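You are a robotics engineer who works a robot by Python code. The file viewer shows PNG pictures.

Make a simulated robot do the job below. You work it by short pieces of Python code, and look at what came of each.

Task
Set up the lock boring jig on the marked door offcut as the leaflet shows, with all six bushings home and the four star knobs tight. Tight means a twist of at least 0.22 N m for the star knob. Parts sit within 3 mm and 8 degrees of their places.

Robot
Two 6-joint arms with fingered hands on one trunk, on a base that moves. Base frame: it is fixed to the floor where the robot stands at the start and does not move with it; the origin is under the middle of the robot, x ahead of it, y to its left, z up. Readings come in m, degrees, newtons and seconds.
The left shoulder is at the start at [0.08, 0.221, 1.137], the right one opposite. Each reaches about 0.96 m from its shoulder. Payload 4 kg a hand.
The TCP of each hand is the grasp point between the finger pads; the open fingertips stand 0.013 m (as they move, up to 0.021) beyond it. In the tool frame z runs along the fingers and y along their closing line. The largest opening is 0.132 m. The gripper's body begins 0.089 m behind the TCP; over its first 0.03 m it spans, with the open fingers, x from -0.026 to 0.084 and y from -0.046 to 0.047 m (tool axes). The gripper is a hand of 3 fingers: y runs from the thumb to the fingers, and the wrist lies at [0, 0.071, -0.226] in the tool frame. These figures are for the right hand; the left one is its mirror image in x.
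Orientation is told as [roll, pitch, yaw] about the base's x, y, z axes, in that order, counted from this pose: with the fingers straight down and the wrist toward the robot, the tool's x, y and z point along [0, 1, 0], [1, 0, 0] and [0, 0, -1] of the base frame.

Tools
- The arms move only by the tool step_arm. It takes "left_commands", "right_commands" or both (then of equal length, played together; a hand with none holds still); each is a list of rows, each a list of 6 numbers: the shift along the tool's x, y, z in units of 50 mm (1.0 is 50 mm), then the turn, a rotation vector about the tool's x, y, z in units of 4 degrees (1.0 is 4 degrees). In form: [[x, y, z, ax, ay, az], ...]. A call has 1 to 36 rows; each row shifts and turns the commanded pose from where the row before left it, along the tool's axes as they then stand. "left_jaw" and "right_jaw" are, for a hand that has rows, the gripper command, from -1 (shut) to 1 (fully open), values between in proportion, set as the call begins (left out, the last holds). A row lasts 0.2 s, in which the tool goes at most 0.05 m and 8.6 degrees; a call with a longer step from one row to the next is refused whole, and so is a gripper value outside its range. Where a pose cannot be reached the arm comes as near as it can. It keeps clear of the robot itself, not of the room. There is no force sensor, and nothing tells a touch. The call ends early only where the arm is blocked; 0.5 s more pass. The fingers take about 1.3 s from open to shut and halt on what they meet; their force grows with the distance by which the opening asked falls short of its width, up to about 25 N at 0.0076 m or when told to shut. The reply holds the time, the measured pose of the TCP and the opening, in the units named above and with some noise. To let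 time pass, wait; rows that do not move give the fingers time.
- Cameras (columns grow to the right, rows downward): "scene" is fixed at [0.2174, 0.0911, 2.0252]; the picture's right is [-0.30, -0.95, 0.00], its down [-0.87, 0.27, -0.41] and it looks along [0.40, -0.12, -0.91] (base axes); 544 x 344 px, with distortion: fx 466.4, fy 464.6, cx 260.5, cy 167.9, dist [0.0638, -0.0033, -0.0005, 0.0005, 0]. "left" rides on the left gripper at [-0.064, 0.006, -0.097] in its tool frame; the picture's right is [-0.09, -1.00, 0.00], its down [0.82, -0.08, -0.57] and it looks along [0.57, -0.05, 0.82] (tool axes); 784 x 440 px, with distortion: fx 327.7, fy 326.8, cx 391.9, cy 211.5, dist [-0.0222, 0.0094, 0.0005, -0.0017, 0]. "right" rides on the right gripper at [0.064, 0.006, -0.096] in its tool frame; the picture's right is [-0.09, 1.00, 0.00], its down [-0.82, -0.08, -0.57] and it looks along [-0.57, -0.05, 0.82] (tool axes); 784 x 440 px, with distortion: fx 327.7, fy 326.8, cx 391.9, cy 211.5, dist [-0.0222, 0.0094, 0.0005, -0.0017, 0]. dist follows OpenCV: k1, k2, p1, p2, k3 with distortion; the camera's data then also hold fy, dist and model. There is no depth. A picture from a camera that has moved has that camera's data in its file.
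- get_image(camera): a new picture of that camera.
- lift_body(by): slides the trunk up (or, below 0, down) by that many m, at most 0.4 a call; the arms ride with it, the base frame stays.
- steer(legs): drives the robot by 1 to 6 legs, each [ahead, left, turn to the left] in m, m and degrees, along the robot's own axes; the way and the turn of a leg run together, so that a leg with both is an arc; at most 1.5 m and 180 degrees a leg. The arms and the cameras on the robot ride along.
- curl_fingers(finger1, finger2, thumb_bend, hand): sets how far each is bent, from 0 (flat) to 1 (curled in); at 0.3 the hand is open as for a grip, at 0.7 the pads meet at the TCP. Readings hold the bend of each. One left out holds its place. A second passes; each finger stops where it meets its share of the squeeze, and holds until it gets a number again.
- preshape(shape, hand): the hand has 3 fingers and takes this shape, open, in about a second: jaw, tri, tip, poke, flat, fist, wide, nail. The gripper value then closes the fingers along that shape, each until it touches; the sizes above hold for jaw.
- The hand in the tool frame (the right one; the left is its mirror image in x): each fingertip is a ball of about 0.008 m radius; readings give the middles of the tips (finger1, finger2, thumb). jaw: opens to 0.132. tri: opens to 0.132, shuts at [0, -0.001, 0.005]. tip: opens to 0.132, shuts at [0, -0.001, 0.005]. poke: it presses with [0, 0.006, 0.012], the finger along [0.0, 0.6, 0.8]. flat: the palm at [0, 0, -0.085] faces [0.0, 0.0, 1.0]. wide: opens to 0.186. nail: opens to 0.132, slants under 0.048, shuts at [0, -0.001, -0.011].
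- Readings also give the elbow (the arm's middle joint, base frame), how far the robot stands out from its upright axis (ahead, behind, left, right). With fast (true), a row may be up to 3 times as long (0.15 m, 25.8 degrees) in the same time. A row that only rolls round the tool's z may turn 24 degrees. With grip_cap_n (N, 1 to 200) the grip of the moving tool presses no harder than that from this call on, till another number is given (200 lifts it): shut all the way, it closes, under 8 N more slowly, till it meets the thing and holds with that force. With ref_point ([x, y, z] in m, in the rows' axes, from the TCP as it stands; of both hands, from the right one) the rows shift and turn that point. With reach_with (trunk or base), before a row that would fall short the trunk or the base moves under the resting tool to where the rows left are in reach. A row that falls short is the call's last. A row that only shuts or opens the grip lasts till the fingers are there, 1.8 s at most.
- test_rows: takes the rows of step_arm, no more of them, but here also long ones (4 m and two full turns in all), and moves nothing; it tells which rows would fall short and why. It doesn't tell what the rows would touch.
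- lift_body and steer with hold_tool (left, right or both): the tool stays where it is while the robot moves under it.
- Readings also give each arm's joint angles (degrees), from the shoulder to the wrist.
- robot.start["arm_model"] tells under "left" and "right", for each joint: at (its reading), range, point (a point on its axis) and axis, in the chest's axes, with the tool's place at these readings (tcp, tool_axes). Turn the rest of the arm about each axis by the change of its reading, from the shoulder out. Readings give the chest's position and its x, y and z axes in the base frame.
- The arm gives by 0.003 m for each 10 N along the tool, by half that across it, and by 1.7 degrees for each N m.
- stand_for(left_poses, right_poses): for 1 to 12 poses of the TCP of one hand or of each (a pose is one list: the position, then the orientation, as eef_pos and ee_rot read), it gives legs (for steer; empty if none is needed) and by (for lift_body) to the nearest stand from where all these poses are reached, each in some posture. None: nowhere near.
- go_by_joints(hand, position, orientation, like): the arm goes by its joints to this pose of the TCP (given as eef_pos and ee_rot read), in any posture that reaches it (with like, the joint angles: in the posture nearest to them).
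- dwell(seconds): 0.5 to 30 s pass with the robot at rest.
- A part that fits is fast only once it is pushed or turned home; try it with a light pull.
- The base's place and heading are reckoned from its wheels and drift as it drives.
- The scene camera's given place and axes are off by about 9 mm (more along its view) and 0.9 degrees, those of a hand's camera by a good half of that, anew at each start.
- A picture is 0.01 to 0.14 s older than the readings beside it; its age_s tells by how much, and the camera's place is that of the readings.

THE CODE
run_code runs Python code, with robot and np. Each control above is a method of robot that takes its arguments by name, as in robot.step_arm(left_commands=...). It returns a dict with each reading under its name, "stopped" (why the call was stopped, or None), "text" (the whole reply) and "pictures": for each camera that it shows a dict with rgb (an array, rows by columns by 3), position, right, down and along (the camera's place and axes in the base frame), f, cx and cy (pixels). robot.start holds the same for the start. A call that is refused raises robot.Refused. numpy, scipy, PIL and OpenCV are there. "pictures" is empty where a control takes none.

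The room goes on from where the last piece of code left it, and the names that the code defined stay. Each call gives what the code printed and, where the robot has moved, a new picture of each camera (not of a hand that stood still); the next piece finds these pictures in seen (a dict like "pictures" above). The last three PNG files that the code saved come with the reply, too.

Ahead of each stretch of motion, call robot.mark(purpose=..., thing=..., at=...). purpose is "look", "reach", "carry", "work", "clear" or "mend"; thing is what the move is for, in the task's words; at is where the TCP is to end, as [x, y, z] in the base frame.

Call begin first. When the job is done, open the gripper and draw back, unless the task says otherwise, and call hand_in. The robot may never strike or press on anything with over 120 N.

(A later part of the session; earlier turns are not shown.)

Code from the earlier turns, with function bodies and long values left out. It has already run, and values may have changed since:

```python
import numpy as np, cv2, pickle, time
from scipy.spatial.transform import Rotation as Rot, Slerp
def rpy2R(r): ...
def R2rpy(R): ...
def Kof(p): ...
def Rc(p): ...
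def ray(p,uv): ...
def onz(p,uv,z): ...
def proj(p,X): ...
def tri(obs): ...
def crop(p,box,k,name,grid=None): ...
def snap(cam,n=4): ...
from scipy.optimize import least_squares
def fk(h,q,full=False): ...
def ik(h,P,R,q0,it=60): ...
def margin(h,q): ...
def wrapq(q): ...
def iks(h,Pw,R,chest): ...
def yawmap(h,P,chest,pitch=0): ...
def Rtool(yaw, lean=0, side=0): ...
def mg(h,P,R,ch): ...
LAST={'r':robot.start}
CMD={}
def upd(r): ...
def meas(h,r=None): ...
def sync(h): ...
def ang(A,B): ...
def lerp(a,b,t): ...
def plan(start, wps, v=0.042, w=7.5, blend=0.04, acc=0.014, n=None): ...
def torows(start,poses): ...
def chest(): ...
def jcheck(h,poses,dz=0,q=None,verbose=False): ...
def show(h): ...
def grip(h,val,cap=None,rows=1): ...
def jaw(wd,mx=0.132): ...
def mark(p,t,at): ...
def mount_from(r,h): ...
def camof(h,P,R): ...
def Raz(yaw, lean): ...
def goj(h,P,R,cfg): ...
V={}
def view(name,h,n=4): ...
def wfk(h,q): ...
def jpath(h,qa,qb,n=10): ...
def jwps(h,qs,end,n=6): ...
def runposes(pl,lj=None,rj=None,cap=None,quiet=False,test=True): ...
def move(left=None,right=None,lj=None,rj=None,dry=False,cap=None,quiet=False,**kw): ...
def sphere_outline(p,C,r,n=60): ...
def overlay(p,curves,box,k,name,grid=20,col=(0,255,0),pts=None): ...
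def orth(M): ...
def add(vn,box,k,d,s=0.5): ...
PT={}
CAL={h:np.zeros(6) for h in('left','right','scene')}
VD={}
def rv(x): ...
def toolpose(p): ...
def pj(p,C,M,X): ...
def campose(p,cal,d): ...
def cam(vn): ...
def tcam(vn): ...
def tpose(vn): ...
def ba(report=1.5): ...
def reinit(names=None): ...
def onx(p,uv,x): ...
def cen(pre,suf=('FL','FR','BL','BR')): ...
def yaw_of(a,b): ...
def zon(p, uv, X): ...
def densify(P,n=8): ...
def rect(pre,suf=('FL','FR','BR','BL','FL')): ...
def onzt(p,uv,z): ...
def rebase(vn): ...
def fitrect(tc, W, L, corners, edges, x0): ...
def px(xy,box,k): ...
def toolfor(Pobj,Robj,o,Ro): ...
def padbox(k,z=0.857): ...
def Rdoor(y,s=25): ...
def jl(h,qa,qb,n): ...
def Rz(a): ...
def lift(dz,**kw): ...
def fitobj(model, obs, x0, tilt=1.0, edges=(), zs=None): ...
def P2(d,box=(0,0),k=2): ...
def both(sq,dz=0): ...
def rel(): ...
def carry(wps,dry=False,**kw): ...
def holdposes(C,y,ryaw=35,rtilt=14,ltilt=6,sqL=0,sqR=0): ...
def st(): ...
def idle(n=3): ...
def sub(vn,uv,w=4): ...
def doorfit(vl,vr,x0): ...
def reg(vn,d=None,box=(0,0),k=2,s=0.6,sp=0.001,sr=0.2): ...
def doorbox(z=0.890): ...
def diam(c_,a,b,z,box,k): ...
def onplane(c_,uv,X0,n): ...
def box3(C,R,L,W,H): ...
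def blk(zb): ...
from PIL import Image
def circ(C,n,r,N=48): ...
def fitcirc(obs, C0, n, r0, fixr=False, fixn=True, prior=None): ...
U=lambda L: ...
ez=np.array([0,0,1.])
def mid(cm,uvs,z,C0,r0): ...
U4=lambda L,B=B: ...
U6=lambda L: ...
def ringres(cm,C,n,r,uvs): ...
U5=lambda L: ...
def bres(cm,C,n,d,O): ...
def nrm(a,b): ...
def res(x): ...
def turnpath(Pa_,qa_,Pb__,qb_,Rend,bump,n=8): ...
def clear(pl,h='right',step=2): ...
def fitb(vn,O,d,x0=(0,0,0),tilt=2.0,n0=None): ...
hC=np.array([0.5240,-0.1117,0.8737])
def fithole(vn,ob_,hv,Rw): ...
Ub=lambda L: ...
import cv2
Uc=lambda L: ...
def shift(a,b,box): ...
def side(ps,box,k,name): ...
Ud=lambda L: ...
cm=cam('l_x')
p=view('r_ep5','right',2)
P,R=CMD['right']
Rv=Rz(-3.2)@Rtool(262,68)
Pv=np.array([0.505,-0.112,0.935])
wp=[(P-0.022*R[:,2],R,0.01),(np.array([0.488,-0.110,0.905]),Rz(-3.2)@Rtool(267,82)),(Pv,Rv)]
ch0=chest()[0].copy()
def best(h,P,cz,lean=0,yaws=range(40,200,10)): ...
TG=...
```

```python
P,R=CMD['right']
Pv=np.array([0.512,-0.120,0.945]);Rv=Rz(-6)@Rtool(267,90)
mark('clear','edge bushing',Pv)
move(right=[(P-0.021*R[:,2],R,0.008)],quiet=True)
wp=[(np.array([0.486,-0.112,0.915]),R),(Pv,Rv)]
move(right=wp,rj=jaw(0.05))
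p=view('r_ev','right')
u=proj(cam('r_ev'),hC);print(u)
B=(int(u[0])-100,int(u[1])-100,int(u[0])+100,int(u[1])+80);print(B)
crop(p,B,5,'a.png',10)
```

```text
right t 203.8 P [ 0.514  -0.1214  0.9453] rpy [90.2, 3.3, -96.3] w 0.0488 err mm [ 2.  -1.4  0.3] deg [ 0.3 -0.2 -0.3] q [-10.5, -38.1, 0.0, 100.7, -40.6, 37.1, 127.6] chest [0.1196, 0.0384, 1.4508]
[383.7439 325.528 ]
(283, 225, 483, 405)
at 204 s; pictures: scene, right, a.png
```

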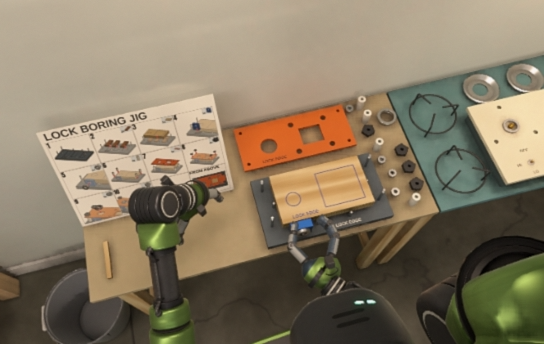

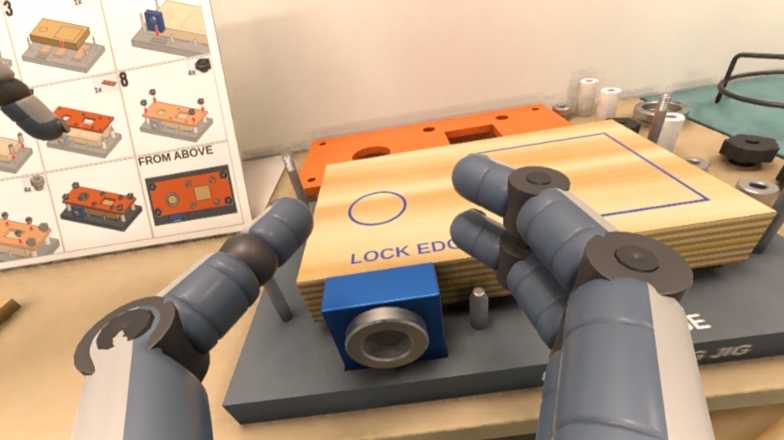

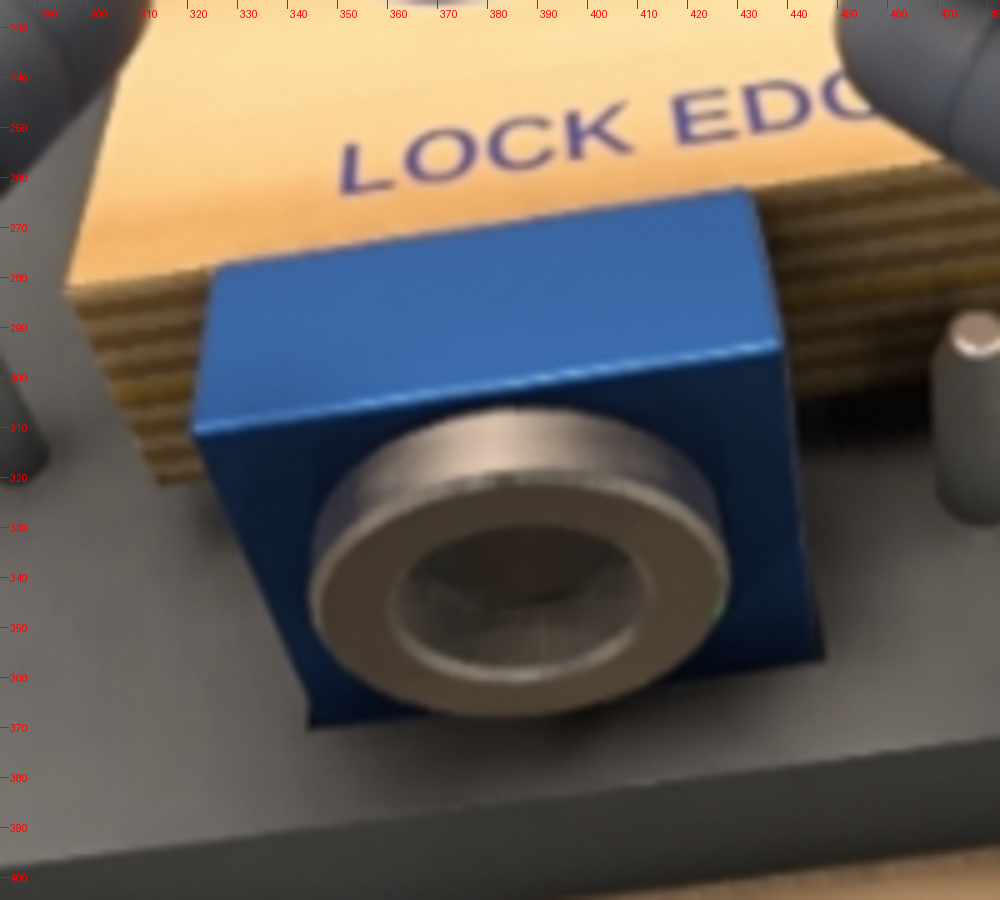

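```python
from scipy.ndimage import map_coordinates, gaussian_filter
def cbasis(n):
    n=np.array(n,float);n/=np.linalg.norm(n);a=np.array([1.,0,0]) if abs(n[0])<0.9 else np.array([0,0,1.]);a=a-n*(a@n);a/=np.linalg.norm(a);return a,np.cross(n,a)
def edgesnap(img,u,nn,search,sign=0):
    ts=np.arange(-search,search+.01,0.25);tt=np.array([-nn[1],nn[0]]);pr=0
    for o in(-1,0,1):
        xy=u+ts[:,None]*nn+o*tt
        pr=pr+np.stack([map_coordinates(img[...,c],[xy[:,1],xy[:,0]],order=1,mode='nearest') for c in range(3)],1)/3
    g=gaussian_filter(pr,(2.5,0),order=(1,0),mode='nearest')*4
    m=np.linalg.norm(g,axis=1) if sign==0 else sign*g.sum(1)/1.73
    i=int(np.argmax(m))
    if i in(0,len(ts)-1): return None,0
    d=0.5*(m[i-1]-m[i+1])/(m[i-1]-2*m[i]+m[i+1]+1e-12)
    return u+(ts[i]+d*0.25)*nn,m[i]
def snapring(cm,C,n,r,angs,search=3,sign=0,thr=4):
    img=np.asarray(cm['rgb'],float);a,b=cbasis(n);out=[]
    for t in np.radians(angs):
        e=np.cos(t)*a+np.sin(t)*b;X=C+r*e;u=np.ravel(proj(cm,X));tg=np.ravel(proj(cm,X+1e-4*np.cross(n,e)))-u;tg/=np.linalg.norm(tg);nn=np.array([-tg[1],tg[0]])
        if nn@(np.ravel(proj(cm,X+1e-4*e))-u)<0: nn=-nn
        if not(3<u[0]<img.shape[1]-3 and 3<u[1]<img.shape[0]-3): continue
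        w_,m=edgesnap(img,u,nn,search,sign)
        if w_ is not None and m>thr: out.append(w_)
    return out
reg('r_ev',{'bFL':(222.5,404),'pinFL':(478,291),'stBL':(287.5,155.5),'stBR':(667,95.5)},k=1,s=1.0)
P,R=CMD['right']
Rg=Rtool(95);Psp=np.array([0.5187,-0.4339,0.8674]);Pg=Psp-0.0028*Rg[:,1]+[0,0,-0.002]
Pb_=Pg+[0,0,0.05]
qa_=np.array(LAST['r']['right_joint angles']);qb_=iks('right',Pb_,Rg,chest()[0])[0]
wp=turnpath(P,qa_,Pb_,qb_,Rg,lambda t:np.array([-0.02*np.sin(np.pi*t),0,0.055*np.sin(np.pi*t)]))+[(Pg+[0,0,0.022],Rg,0.02)]
pl=plan(CMD['right'],wp);clear(pl);move(right=wp,dry=True)
```

```text
reg r_ev [-0.6  2.1  1.3] [-0.04 -0.03  0.16] {}
[ 0.511 -0.123  0.946] [ 0.99 -0.12  0.01] lowest 1 [ 0.455 -0.175  0.921] maxx 0.526
[ 0.509 -0.14   0.954] [ 0.97 -0.24  0.08] lowest 1 [ 0.45  -0.182  0.918] maxx 0.523
[ 0.505 -0.164  0.964] [ 0.9  -0.4   0.14] lowest 5 [ 0.277 -0.134  0.904] maxx 0.518
[ 0.501 -0.187  0.972] [ 0.8  -0.57  0.17] lowest 5 [ 0.291 -0.11   0.895] maxx 0.513
[ 0.499 -0.211  0.979] [ 0.67 -0.73  0.15] lowest 5 [ 0.315 -0.086  0.896] maxx 0.509
[ 0.497 -0.234  0.984] [ 0.52 -0.85  0.08] lowest 5 [ 0.347 -0.067  0.907] maxx 0.504
[ 0.496 -0.257  0.985] [ 0.35 -0.93 -0.03] lowest 1 [ 0.468 -0.212  0.924] maxx 0.505
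[ 0.496 -0.281  0.984] [ 0.19 -0.96 -0.18] lowest 1 [ 0.48  -0.222  0.931] maxx 0.51
[ 0.497 -0.305  0.98 ] [ 0.06 -0.93 -0.36] lowest 1 [ 0.494 -0.236  0.939] maxx 0.514
[ 0.499 -0.33   0.973] [-0.05 -0.84 -0.55] lowest 1 [ 0.507 -0.254  0.947] maxx 0.516
[ 0.503 -0.355  0.962] [-0.1  -0.68 -0.72] lowest 3 [ 0.501 -0.366  0.951] maxx 0.519
[ 0.508 -0.382  0.949] [-0.1  -0.48 -0.87] lowest 3 [ 0.506 -0.389  0.935] maxx 0.528
[ 0.513 -0.409  0.933] [-0.07 -0.25 -0.97] lowest 3 [ 0.512 -0.412  0.918] maxx 0.533
[ 0.518 -0.434  0.917] [-0.01 -0.03 -1.  ] lowest 3 [ 0.518 -0.434  0.902] maxx 0.534
[ 0.519 -0.437  0.887] [ 0.  0. -1.] lowest 3 [ 0.519 -0.437  0.872] maxx 0.534
[ 0.519 -0.437  0.887] [ 0.  0. -1.] lowest 3 [ 0.519 -0.437  0.872] maxx 0.534
right rows 29 margin,step,q (np.float64(15.7), np.float64(16.2), array([ 30.1,  -2.3,   0. , 104.9, 147.5,  78.9,  54.4]))
every row is in reach
right fingertips at the last pose, as now bent (base frame): [[0.504, -0.406, 0.88], [0.528, -0.405, 0.88], [0.522, -0.472, 0.882]]
at 204 s; pictures: scene
```

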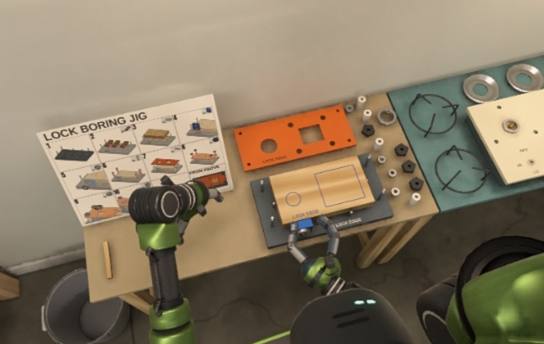

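```python
wp[-1]=(Pg,Rg,0.02)
mark('reach','spacer',Pg)
move(right=wp,rj=jaw(0.042))
p=view('r_s1','right',3)
crop(p,(290,110,490,290),5,'a.png',10)
```

```text
right t 210.0 P [ 0.5192 -0.4382  0.8655] rpy [-0.1, -0.1, 94.7] w 0.0422 err mm [ 0.3 -1.5  0.1] deg [ 0.1 -0.1 -0.3] q [30.7, -2.5, 0.0, 101.7, 147.4, 75.6, 56.1] chest [0.1204, 0.0395, 1.4519]
at 210 s; pictures: scene, right, a.png
```

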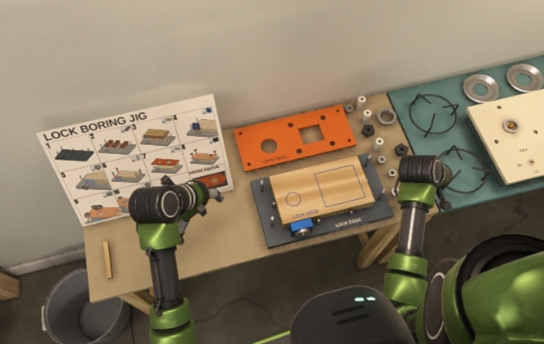

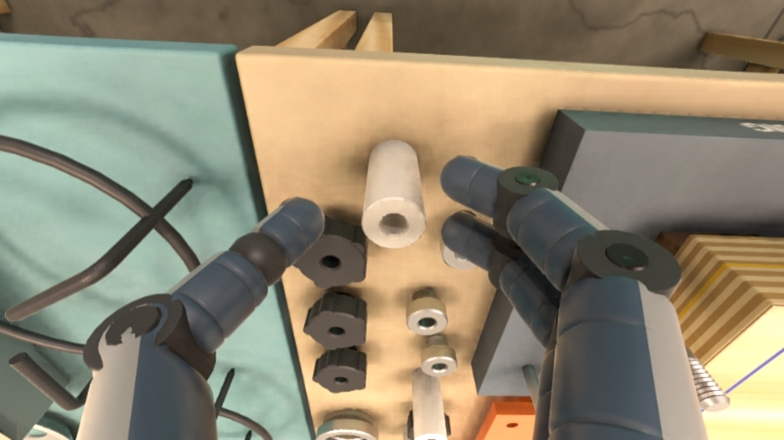

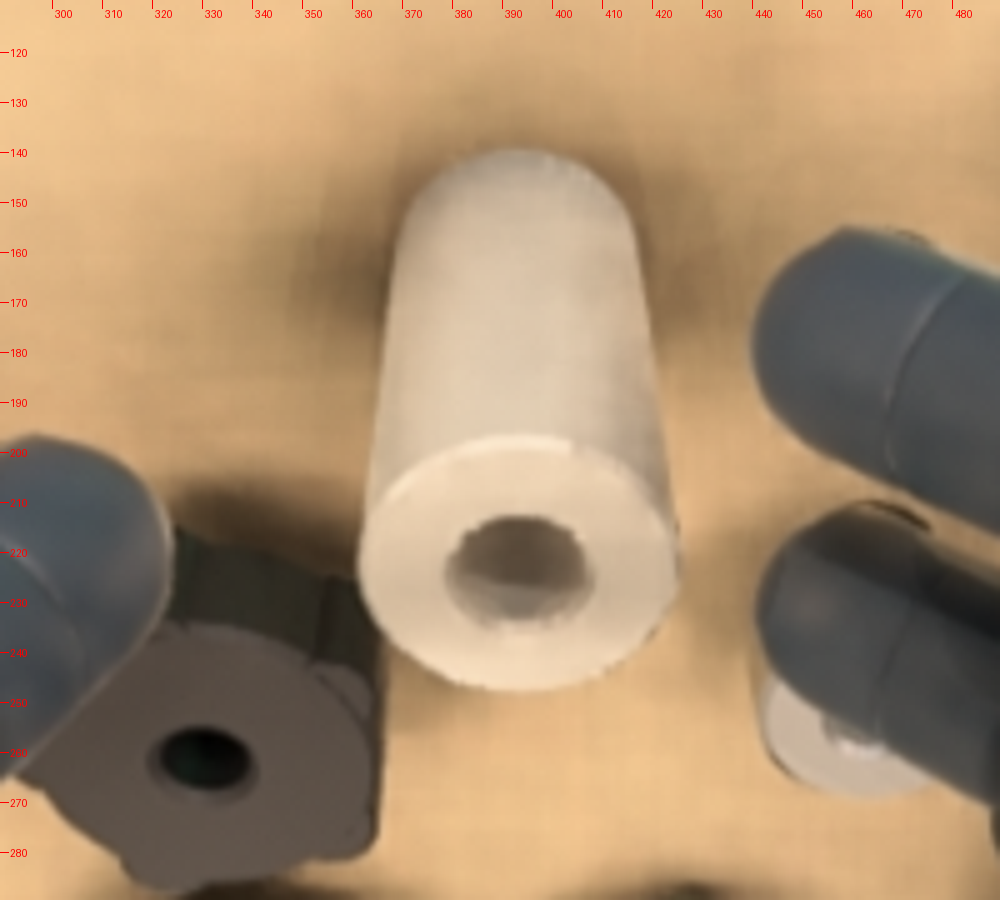

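```python
reg('r_s1',{'kn1':(330.5,262),'kn2':(337,330),'kn3':(340.5,378),'bu2':(426.5,322),'bu3':(439.5,366.5),'bFR':(585.5,129),'stFR':(714,402),'cFR':(512,424.5)},k=1,s=0.9)
SL=0.0457;SR=0.01125
def sidepts(cm,C,n,r,zs,search=3):
    img=np.asarray(cm['rgb'],float);out=[]
    for z in zs:
        X=C+z*n;d=X-cm['position'];d-=n*(d@n);D=np.linalg.norm(d);d/=D;e=np.cross(n,d);al=np.arcsin(r/D)
        for sg in(1,-1):
            w_=sg*np.cos(al)*e-np.sin(al)*d;Y=X+r*w_;u=np.ravel(proj(cm,Y));tg=np.ravel(proj(cm,Y+1e-4*n))-u;tg/=np.linalg.norm(tg)
            q_,m=edgesnap(img,u,np.array([-tg[1],tg[0]]),search)
            if q_ is not None and m>3: out.append(q_)
    return out
def sideres(cm,C,n,r,uvs):
    out=[]
    for u in uvs:
        d=ray(cm,u)[0];m=np.cross(d,n);m/=np.linalg.norm(m);out.append((abs((C-cm['position'])@m)-r)/np.linalg.norm(C+0.02*n-cm['position'])*cm['f'])
    return out
TOPA=list(range(100,261,12));BOTA=list(range(-60,61,12))
def fitsp(vn,C0,n0=(0,0,1),free=False,topa=None,bota=None,zs=(0.016,0.02,0.025,0.03,0.035,0.04),draw='a.png',box=(290,110,490,290),tilt=5,extra=()):
    tc=tcam(vn);x=np.r_[C0,n0[0]/n0[2],n0[1]/n0[2],SR]
    for sr in(6,3,2):
        C,n=x[:3],nrm(*x[3:5])
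        A=snapring(tc,C,n,x[5],TOPA if topa is None else topa,sr,thr=2.5);Bt=snapring(tc,C+SL*n,n,x[5],BOTA if bota is None else bota,sr,thr=2.5);Sd=sidepts(tc,C,n,x[5],zs,sr)
        f=lambda x:np.r_[ringres(tc,x[:3],nrm(*x[3:5]),x[5],A),ringres(tc,x[:3]+SL*nrm(*x[3:5]),nrm(*x[3:5]),x[5],Bt),sideres(tc,x[:3],nrm(*x[3:5]),x[5],Sd),x[3:5]/np.radians(tilt)*0.4,[(x[2]-C0[2])/1e-5 if free else (x[5]-SR)/1e-5]]
        s=least_squares(f,x,x_scale=1e-3,loss='soft_l1',f_scale=0.5);x=s.x
    C,n=x[:3],nrm(*x[3:5])
    print(vn,'top',(C*1000).round(1),'tilt',np.degrees(x[3:5]).round(1),'bottom',((C+SL*n)*1000).round(1),'r',(x[5]*1000).round(2),'n',len(A),len(Bt),len(Sd),'mad',np.median(np.abs(s.fun)).round(2))
    if draw: overlay(tc,[circ(C,n,x[5]),circ(C+SL*n,n,x[5])]+list(extra),box,5,draw,10)
    return C,n
Tp,TR=tpose('r_s1');C0=TR.T@(PT['sp1']-Tp);print(Tp,C0)
Cs,ns=fitsp('r_s1',C0,TR.T@-ez,free=True)
```

```text
reg r_s1 [ 0.5  0.5 -0.2] [-0.03  0.05 -0.19] {'kn3': [0.4, 1.2], 'bFR': [1.2, 1.0]}
[ 0.5197 -0.438   0.8652] [ 0.0007  0.0042 -0.0022]
r_s1 top [-0.1  4.9 -2.2] tilt [0.2 0.3] bottom [ 0.1  5.1 43.5] r 10.98 n 14 11 12 mad 0.19
at 210 s; pictures: a.png
```

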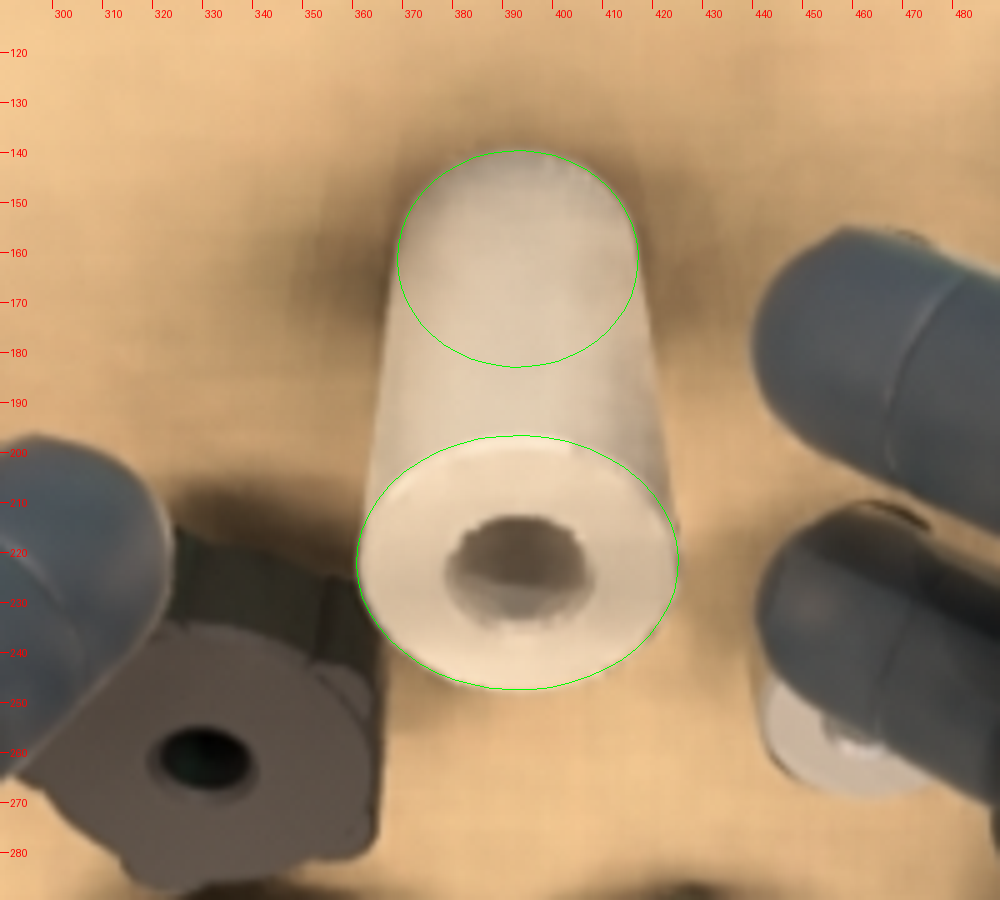

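```python
SR=0.011
def closeon(h,d,cap,val=-1):
    P,R=CMD[h];P1=P+R@np.array(d)
    r=runposes({h:[(P1,R),(P1,R)]},**{('rj' if h=='right' else 'lj'):val},cap=cap,quiet=True)
    r=grip(h,val,cap);return r
closeon('right',[0,0.0015,0],8)
p=view('r_s1g','right',3)
Cs,ns=fitsp('r_s1g',np.array([0,0.0035,-0.0022]),topa=range(130,231,10),zs=(0.026,0.03,0.035,0.04))
```

```text
grip right 0.0152 [0.66, 0.66, 0.65] [[0.0115, 0.0136, 0.0048], [-0.0119, 0.014, 0.0048], [-0.0001, -0.0156, 0.0035]]
r_s1g top [ 0.6  2.8 -4. ] tilt [-1.4 -1.8] bottom [-0.5  1.3 41.6] r 11.0 n 11 11 4 mad 0.09
at 212 s; pictures: scene, right, a.png
```

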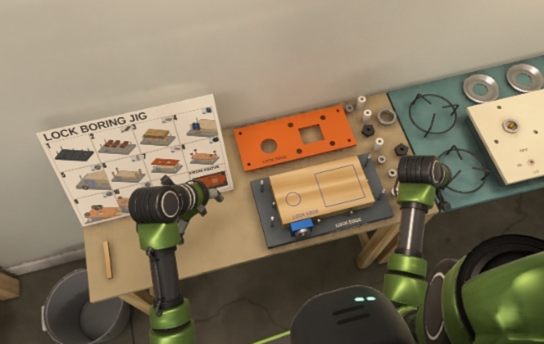

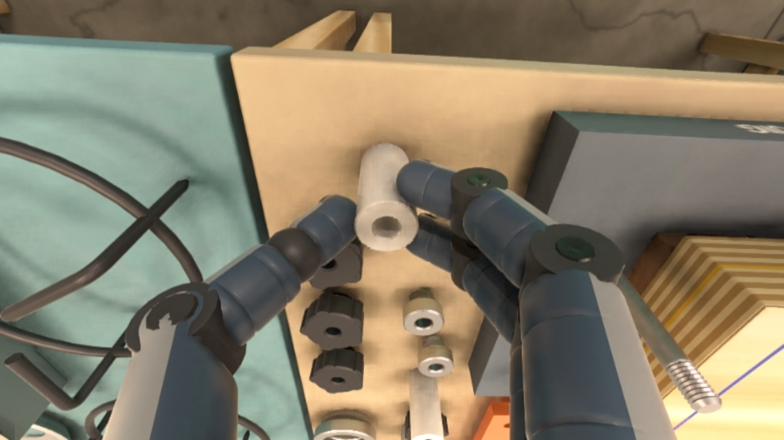

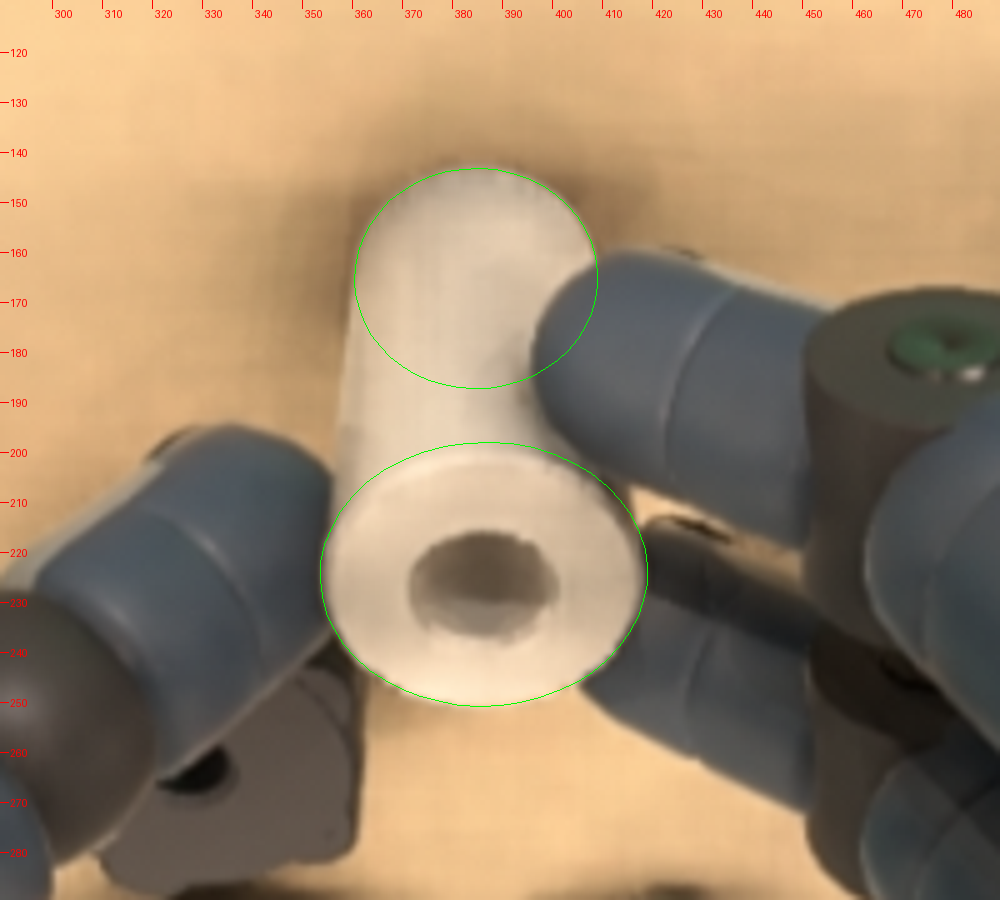

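```python
rebase('r_s1');CMD['right']=(CMD['right'][0]+0.0015*CMD['right'][1][:,1],CMD['right'][1])
P,R=CMD['right']
ob_t=np.array([-0.0006,0.0014,0.0435])
Rq=Rtool(98)@rv(np.radians([-1.2,0,0]))
print('spacer axis world',Rq@nrm(np.radians(-0.5),np.radians(-1.3)))
Pq=PT['stFR']+[0,0,0.005]-Rq@ob_t
wp=[(P+[0,0,0.02],R,0.02),(P+[0.003,0.01,0.10],R),(Pq+[-0.002,-0.006,0.018],Rq),(Pq,Rq,0.012)]
pl=plan(CMD['right'],wp,blend=0.03)
print([np.round(a+b@ob_t,3).tolist() for a,b in pl])
mark('carry','spacer',Pq)
move(right=wp,blend=0.03)
p=view('r_s1h','right',3)
crop(p,(290,50,490,270),4.5,'a.png',10)
```

```text
spacer axis world [ 0.0089 -0.0005 -1.    ]
[[0.52, -0.435, 0.831], [0.521, -0.434, 0.853], [0.522, -0.43, 0.886], [0.527, -0.414, 0.92], [0.537, -0.38, 0.93], [0.545, -0.355, 0.935], [0.549, -0.345, 0.926], [0.549, -0.343, 0.918]]
right t 213.9 P [ 0.5488 -0.3448  0.9615] rpy [0.0, -1.5, 98.5] w 0.0147 err mm [-0.4  0.3 -0.1] deg [0.3 0.  0.5] q [16.3, -1.4, 0.0, 117.4, 145.4, 96.2, 55.4] chest [0.1205, 0.0399, 1.4519]
at 214 s; pictures: scene, right, a.png
```

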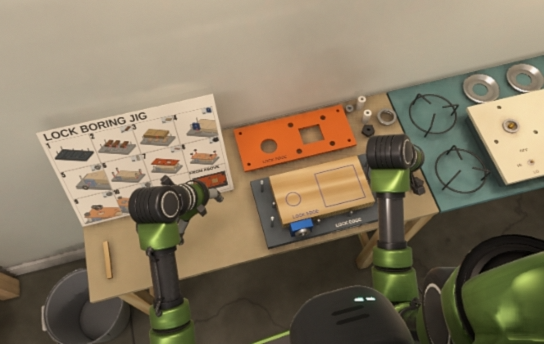

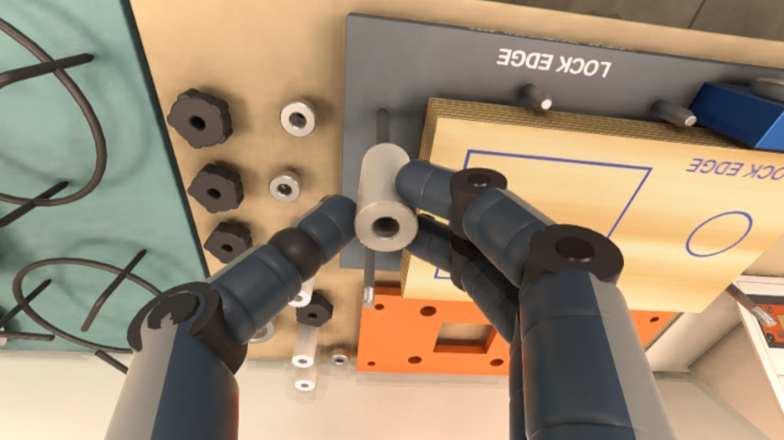

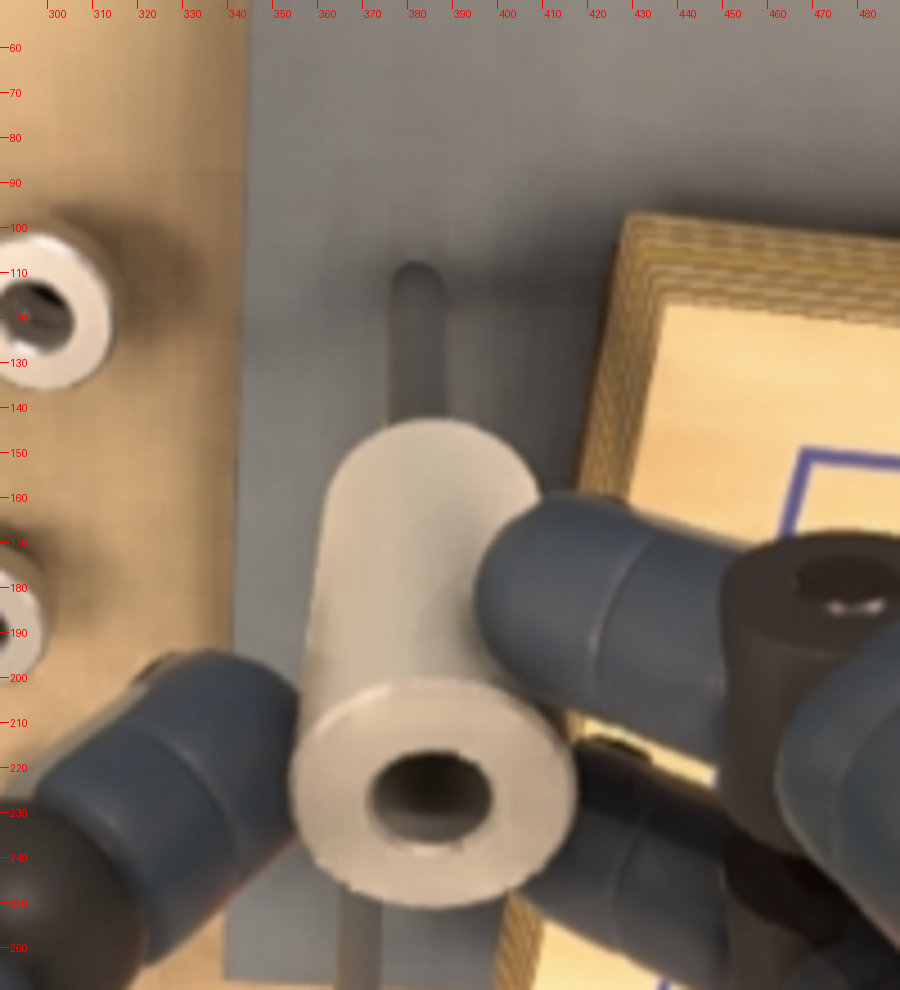

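```python
def fitsp(vn,C0,n0=(0,0,1),topa=range(130,231,10),bota=range(-60,61,8),zs=(0.024,0.028,0.032,0.036,0.04),sz=0.0006,tilt=5):
    tc=tcam(vn);x=np.r_[C0,n0[0]/n0[2],n0[1]/n0[2],SR]
    for sr in(5,3,2):
        C,n=x[:3],nrm(*x[3:5])
        A=snapring(tc,C,n,x[5],topa,sr,thr=2.5);Bt=snapring(tc,C+SL*n,n,x[5],bota,sr,thr=2.5);Sd=sidepts(tc,C,n,x[5],zs,sr)
        f=lambda x:np.r_[ringres(tc,x[:3],nrm(*x[3:5]),x[5],A),ringres(tc,x[:3]+SL*nrm(*x[3:5]),nrm(*x[3:5]),x[5],Bt),sideres(tc,x[:3],nrm(*x[3:5]),x[5],Sd),x[3:5]/np.radians(tilt)*0.4,[(x[2]-C0[2])/sz*0.5,(x[5]-SR)/0.0001*0.5]]
        s=least_squares(f,x,x_scale=1e-3,loss='soft_l1',f_scale=0.5);x=s.x
    C,n=x[:3],nrm(*x[3:5])
    print(vn,'top',(C*1000).round(1),'tilt',np.degrees(x[3:5]).round(1),'bottom',((C+SL*n)*1000).round(1),'r',(x[5]*1000).round(2),'n',len(A),len(Bt),len(Sd),'mad',np.median(np.abs(s.fun)).round(2))
    return C,n
def fitstud(vn,nm,zs=(0.003,0.008,0.013,0.018,0.023,0.028),sr0=6):
    tc=tcam(vn);Tp,TR=tpose(vn);up=TR.T@ez;B0=TR.T@(PT['st'+nm]*[1,1,0]+[0,0,0.8447]-Tp);a,b=cbasis(up);x=np.array([0,0,0.004])
    pos=lambda x:B0+x[0]*a+x[1]*b
    for sr in(sr0,3,2):
        A=snapring(tc,pos(x),up,x[2],range(-70,71,14),sr,thr=2);Sd=sidepts(tc,pos(x),up,x[2],zs,min(sr,4))
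        s=least_squares(lambda x:np.r_[ringres(tc,pos(x),up,x[2],A),sideres(tc,pos(x),up,x[2],Sd),(x[2]-0.004)/0.0002*0.5],x,x_scale=1e-3,loss='soft_l1',f_scale=0.5);x=s.x
    top=pos(x)+0.0683*up
    print('stud',nm,'shift',(x[:2]*1000).round(1),'r',(x[2]*1000).round(2),'top in tool',(top*1000).round(1),len(A),len(Sd),'mad',np.median(np.abs(s.fun)).round(2));return pos(x),top,up
def spcheck(vn,nm,C0,box=(290,70,490,270)):
    C,n=fitsp(vn,C0);Bs,top,up=fitstud(vn,nm);TR=tpose(vn)[1]
    d=TR@(top-(C+SL*n));print('stud tip - bore (world mm)',(d*1000).round(1),'axis world',(TR@n).round(3))
    overlay(tcam(vn),[circ(C,n,SR),circ(C+SL*n,n,SR),circ(Bs,up,.004),circ(top,up,.004),circ(C+SL*n,n,.0047)],box,5,'a.png',10);return d,C,n
reg('r_s1h',{'bFR':(347,13),'pinFR':(546,104),'pinFL':(690.5,121),'stBR':(368,303),'kn1':(198,124),'bu1':(297.5,119.5),'bu2':(284,189)},k=1,s=0.9)
print(tpose('r_s1h')[0])
d,Cs,ns=spcheck('r_s1h','FR',np.array([0,0.003,-0.0022]))
```

```text
reg r_s1h [-0.8  0.4  0.6] [ 0.02  0.02 -0.11] {'bFR': [1.0, 2.7], 'kn1': [-1.1, -1.7]}
[ 0.5481 -0.3441  0.9626]
r_s1h top [-1.5  2.1 -2.3] tilt [ 0.6 -0.5] bottom [-1.   1.7 43.4] r 11.02 n 11 16 5 mad 0.07
stud FR shift [-0.4 -0.1] r 3.89 top in tool [-1.8 -0.  49.6] 11 11 mad 0.08
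stud tip - bore (world mm) [ 1.1 -1.4 -6.3] axis world [-0.013  0.016 -1.   ]
at 214 s; pictures: a.png
```

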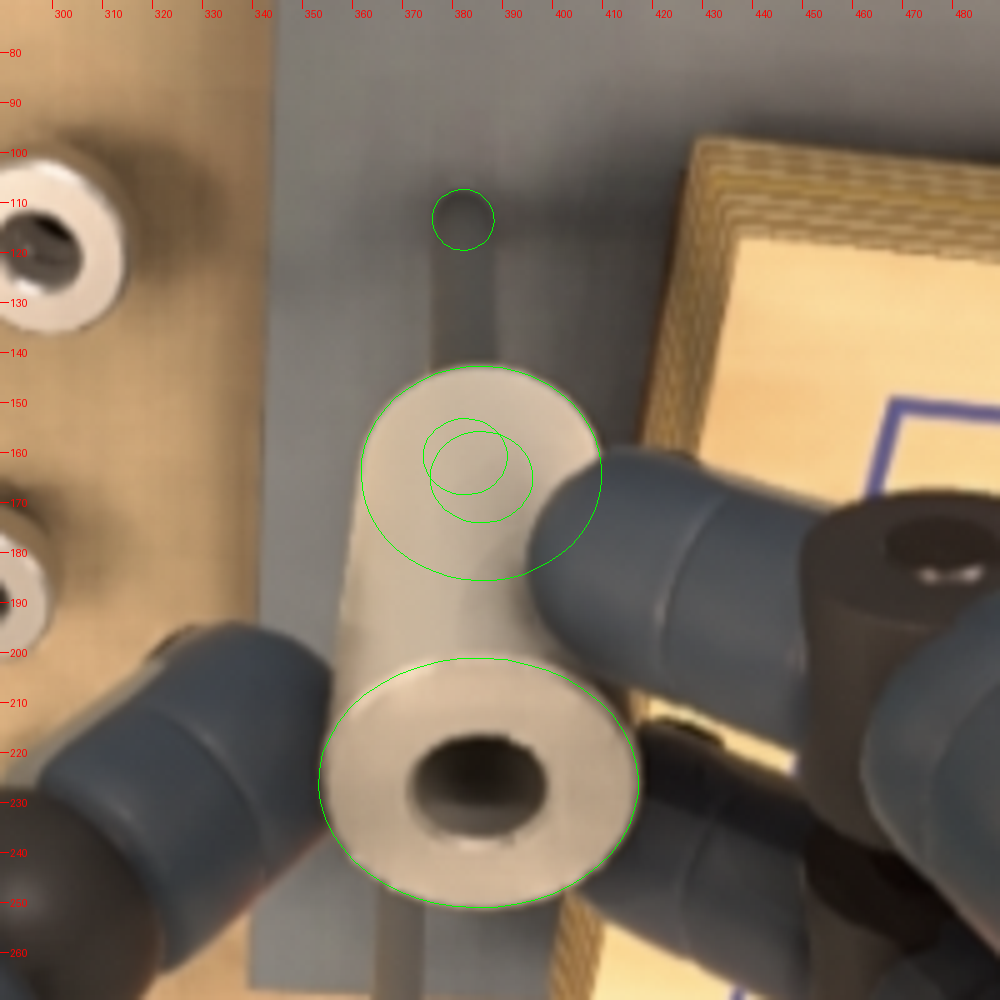

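```python
def feed(nm,vn,d,C0):
    P,R=CMD['right']
    runposes({'right':[(P+d*[1,1,0]+[0,0,(d[2]+0.002)*0.5],R),(P+d+[0,0,0.002],R)]},quiet=True)
    view(vn+'b','right',3);VD[vn+'b']=VD.get(vn,np.zeros(6)).copy()
    d,C,n=spcheck(vn+'b',nm,C0)
    return d,C,n
d,Cs,ns=feed('FR','r_s1h',d,Cs)
if np.linalg.norm(d[:2])<0.0012:
    P,R=CMD['right'];dd=d*[1,1,0]
    runposes({'right':[(P+dd+[0,0,-z],R) for z in(0.001,0.003,0.0055,0.008)]})
    view('r_s1i','right',3);VD['r_s1i']=VD['r_s1h'].copy();d,Cs,ns=spcheck('r_s1i','FR',Cs)
```

```text
r_s1hb top [-1.4  2.2 -2.4] tilt [ 0.5 -0.6] bottom [-1.   1.7 43.3] r 11.02 n 11 16 5 mad 0.08
stud FR shift [ 0.1 -0.9] r 3.84 top in tool [ 0.5  1.7 43.6] 11 12 mad 0.09
stud tip - bore (world mm) [-1.5 -0.2 -0.3] axis world [-0.009  0.015 -1.   ]
at 215 s; pictures: scene, right, a.png
```

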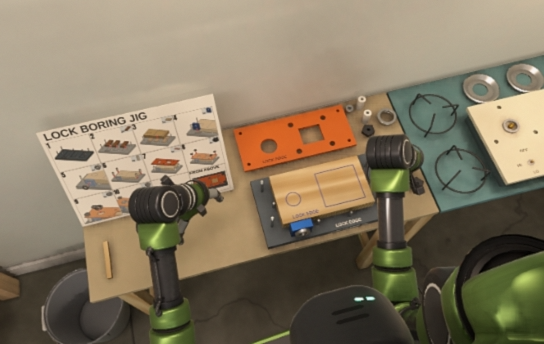

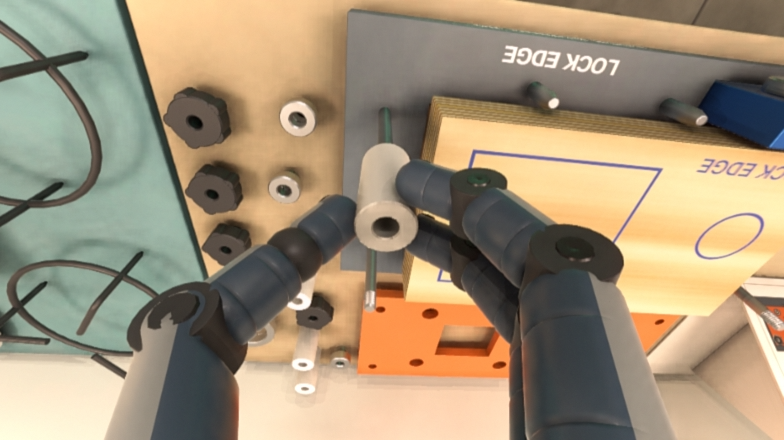

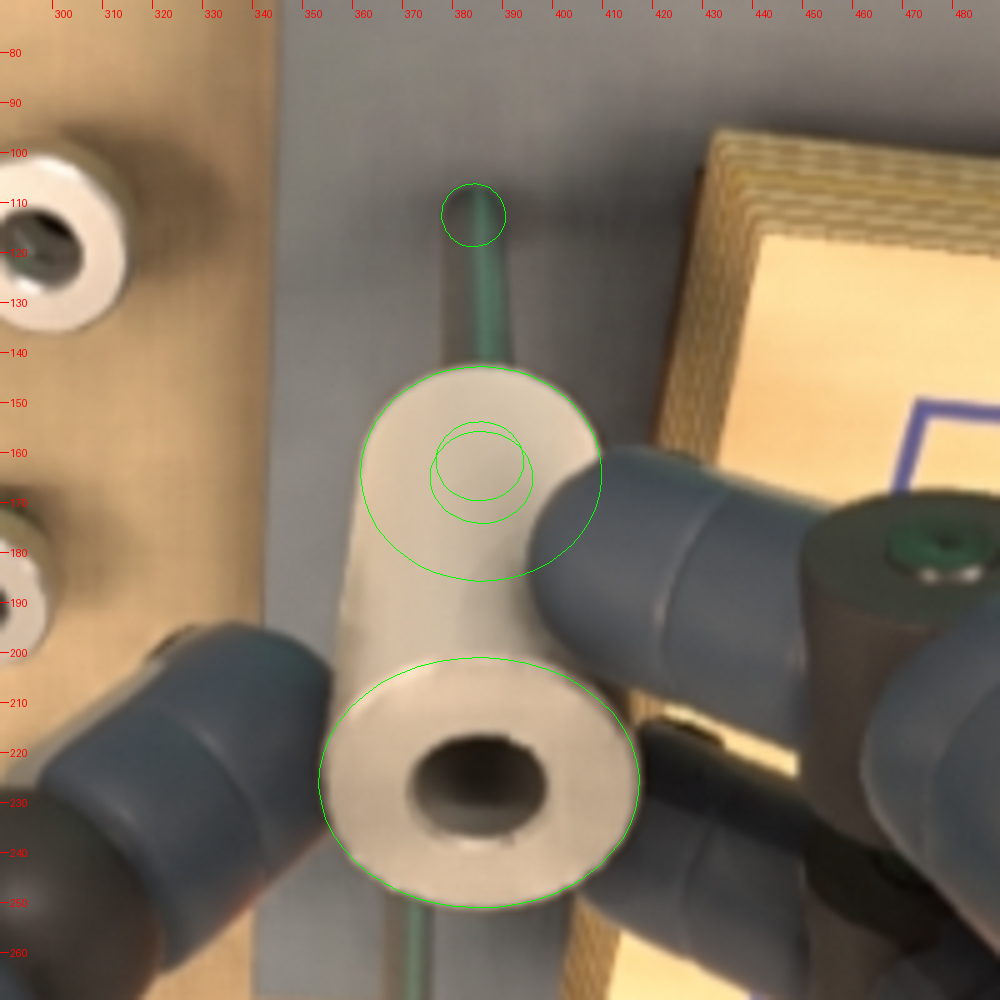

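```python
from matplotlib.path import Path as MPath
```

```text
Traceback (most recent call last):
  File "code141", line 2, in <module>
    from matplotlib.path import Path as MPath
ModuleNotFoundError: No module named 'matplotlib'
at 215 s; pictures: none, as the robot has not moved
```

```python
def inpoly(X,poly):
    c=np.asarray(poly,np.float32)[:,:2]*1000
    return np.array([cv2.pointPolygonTest(c,(float(x[0]*1000),float(x[1]*1000)),True) for x in X])
SURF=[(0.8908,doorbox(0.8908)[0]),(0.8447,[PT[k] for k in('bFL','bFR','bBR','bBL')]),(0.8423,[PT[k] for k in('oFL','oFR','oBR','oBL')])]
def lift3(cm,uv):
    D=np.array([ray(cm,u)[0] for u in uv]);o=cm['position'];out=o+D*((0.83-o[2])/D[:,2])[:,None];done=np.zeros(len(uv),bool);ok=(D[:,2]<-0.2)&(out[:,0]>0.5)&(out[:,0]<0.88)
    for z,poly in SURF:
        X=o+D*((z-o[2])/D[:,2])[:,None];m=(inpoly(X,poly)>-1.5)&~done&(D[:,2]<-0.2);out[m]=X[m];done|=m
    return out,ok|done,done
def gray(p):
    g=cv2.cvtColor(np.asarray(p['rgb'],np.uint8),cv2.COLOR_RGB2GRAY).astype(np.float32);g=np.log(g+15);g=g-cv2.GaussianBlur(g,(0,0),6)
    return np.clip(128+g*250,0,255).astype(np.uint8)
def handmask(h,extra=None):
    m=np.full((440,784),255,np.uint8)
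    pl=np.array([(60,440),(70,300),(200,215),(280,180),(345,180),(345,128),(440,128),(500,140),(580,160),(620,220),(710,245),(740,440),(495,440),(480,300),(400,265),(330,275),(255,350),(250,440)])
    if h=='left': pl[:,0]=784-pl[:,0]
    cv2.fillPoly(m,[pl],0)
    if extra is not None: cv2.fillPoly(m,[np.array(extra)],0)
    return m
def track(vn,ref,extra=None,quiet=False):
    c0=cam(ref);p=V[vn];g0,g1=gray(V[ref]),gray(p);mk=handmask(p['h'],extra)
    f=cv2.goodFeaturesToTrack(g0,300,0.02,7,mask=mk,blockSize=5).reshape(-1,2);X,ok,good=lift3(c0,f);f,X,good=f[ok],X[ok],good[ok]
    VD[vn]=VD.get(ref,np.zeros(6)).copy();u0=np.asarray(proj(cam(vn),X),np.float32)
    u1,st_,er=cv2.calcOpticalFlowPyrLK(g0,g1,f.reshape(-1,1,2),u0.reshape(-1,1,2).copy(),winSize=(15,15),maxLevel=1,flags=cv2.OPTFLOW_USE_INITIAL_FLOW,criteria=(3,40,0.005));u1=u1.reshape(-1,2)
    m=(st_.ravel()>0)&(np.linalg.norm(u1-u0,axis=1)<12)&(u1[:,0]>4)&(u1[:,0]<779)&(u1[:,1]>4)&(u1[:,1]<435)
    m[m]&=mk[u1[m,1].astype(int),u1[m,0].astype(int)]>0
    X,u1,wg=X[m],u1[m],np.where(good[m],1,0.4);v0=VD[vn].copy()
    def res(x):
        C,M=campose(p,CAL[p['h']],x);return np.r_[((pj(p,C,M,X)-u1)/0.3*wg[:,None]).ravel(),(x[:3]-v0[:3])/0.0015,(x[3:]-v0[3:])/np.radians(0.25)]
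    s=least_squares(res,v0,x_scale=1e-3,loss='cauchy',f_scale=1);VD[vn]=s.x
    if not quiet: print('track',vn,len(X),'mad px',(np.median(np.abs(s.fun))*0.3).round(2),'moved',((tpose(vn)[0]-tpose(ref)[0])*1000).round(1),'cmd',((p['cmd'][0]-V[ref]['cmd'][0])*1000).round(1),'rot',np.degrees(Rot.from_matrix(tpose(vn)[1]@tpose(ref)[1].T).as_rotvec()).round(2))
track('r_s1hb','r_s1h')
d,Cs,ns=spcheck('r_s1hb','FR',Cs)
```

```text
track r_s1hb 191 mad px 0.08 moved [ 2.1 -1.3 -5.1] cmd [ 1.1 -1.4 -4.3] rot [ 0.02 -0.07 -0.02]
r_s1hb top [-1.3  2.2 -2.5] tilt [ 0.5 -0.6] bottom [-0.9  1.7 43.2] r 11.02 n 11 16 5 mad 0.07
stud FR shift [-0.2 -0.1] r 3.86 top in tool [ 0.2  1.7 44.5] 11 12 mad 0.09
stud tip - bore (world mm) [-1.1 -0.2 -1.3] axis world [-0.008  0.015 -1.   ]
at 215 s; pictures: a.png
```

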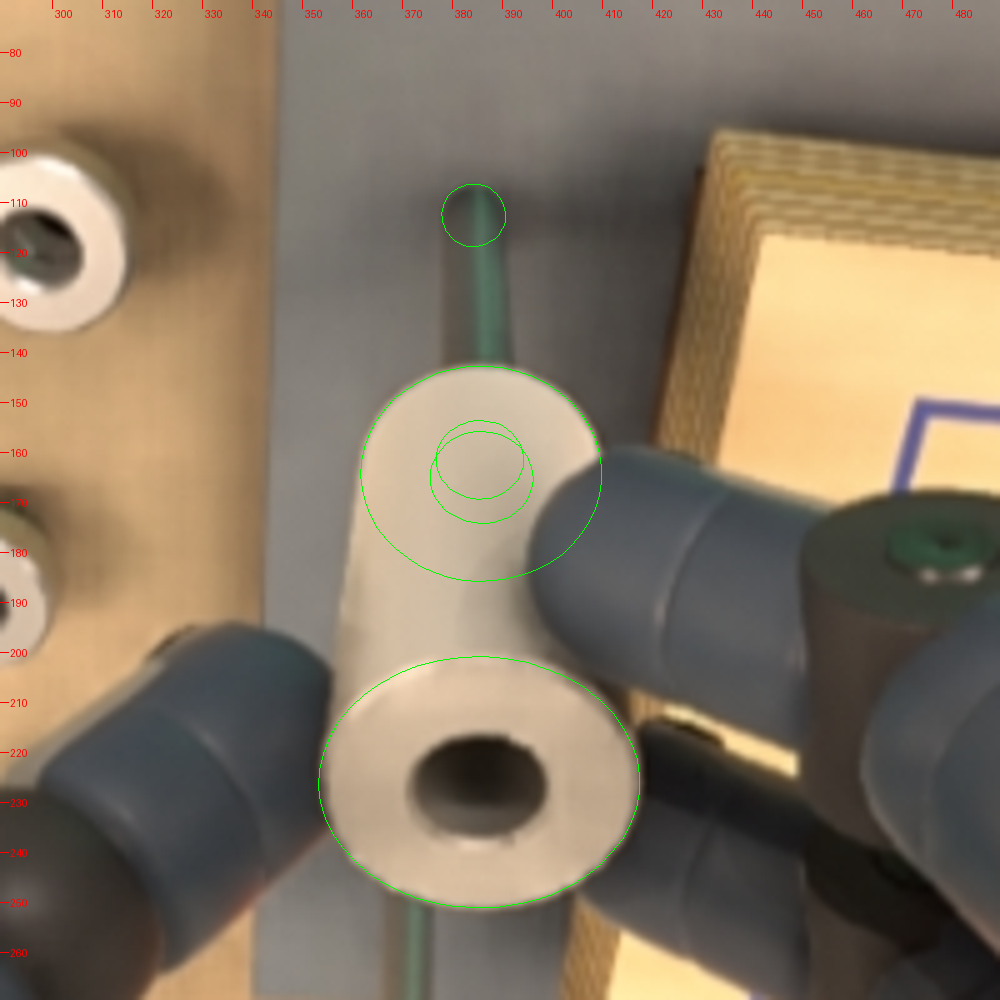

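```python
P,R=CMD['right'];dd=np.array([-0.001,-0.0002,0])
runposes({'right':[(P+dd+[0,0,-z],R) for z in(0.0003,0.0012,0.0026,0.0043)]})
view('r_s1i','right',3);track('r_s1i','r_s1hb');d,Cs,ns=spcheck('r_s1i','FR',Cs)
```

```text
right t 215.9 P [ 0.5489 -0.3473  0.9527] rpy [0.0, -1.5, 98.5] w 0.0147 err mm [-0.3 -0.6 -0.3] deg [0.3 0.  0.5] q [16.6, -1.7, 0.0, 116.0, 145.6, 94.6, 56.1] chest [0.1205, 0.0398, 1.4519]
track r_s1i 215 mad px 0.08 moved [-1.  -0.8 -5. ] cmd [-1.  -0.2 -4.3] rot [ 0.03  0.06 -0.02]
r_s1i top [-1.2  2.2 -2.6] tilt [ 0.4 -0.6] bottom [-0.9  1.7 43.1] r 11.02 n 11 16 5 mad 0.07
stud FR shift [-0.3 -0. ] r 3.89 top in tool [-1.   2.3 39.5] 11 10 mad 0.12
stud tip - bore (world mm) [0.  0.5 3.6] axis world [-0.009  0.016 -1.   ]
at 216 s; pictures: scene, right, a.png
```

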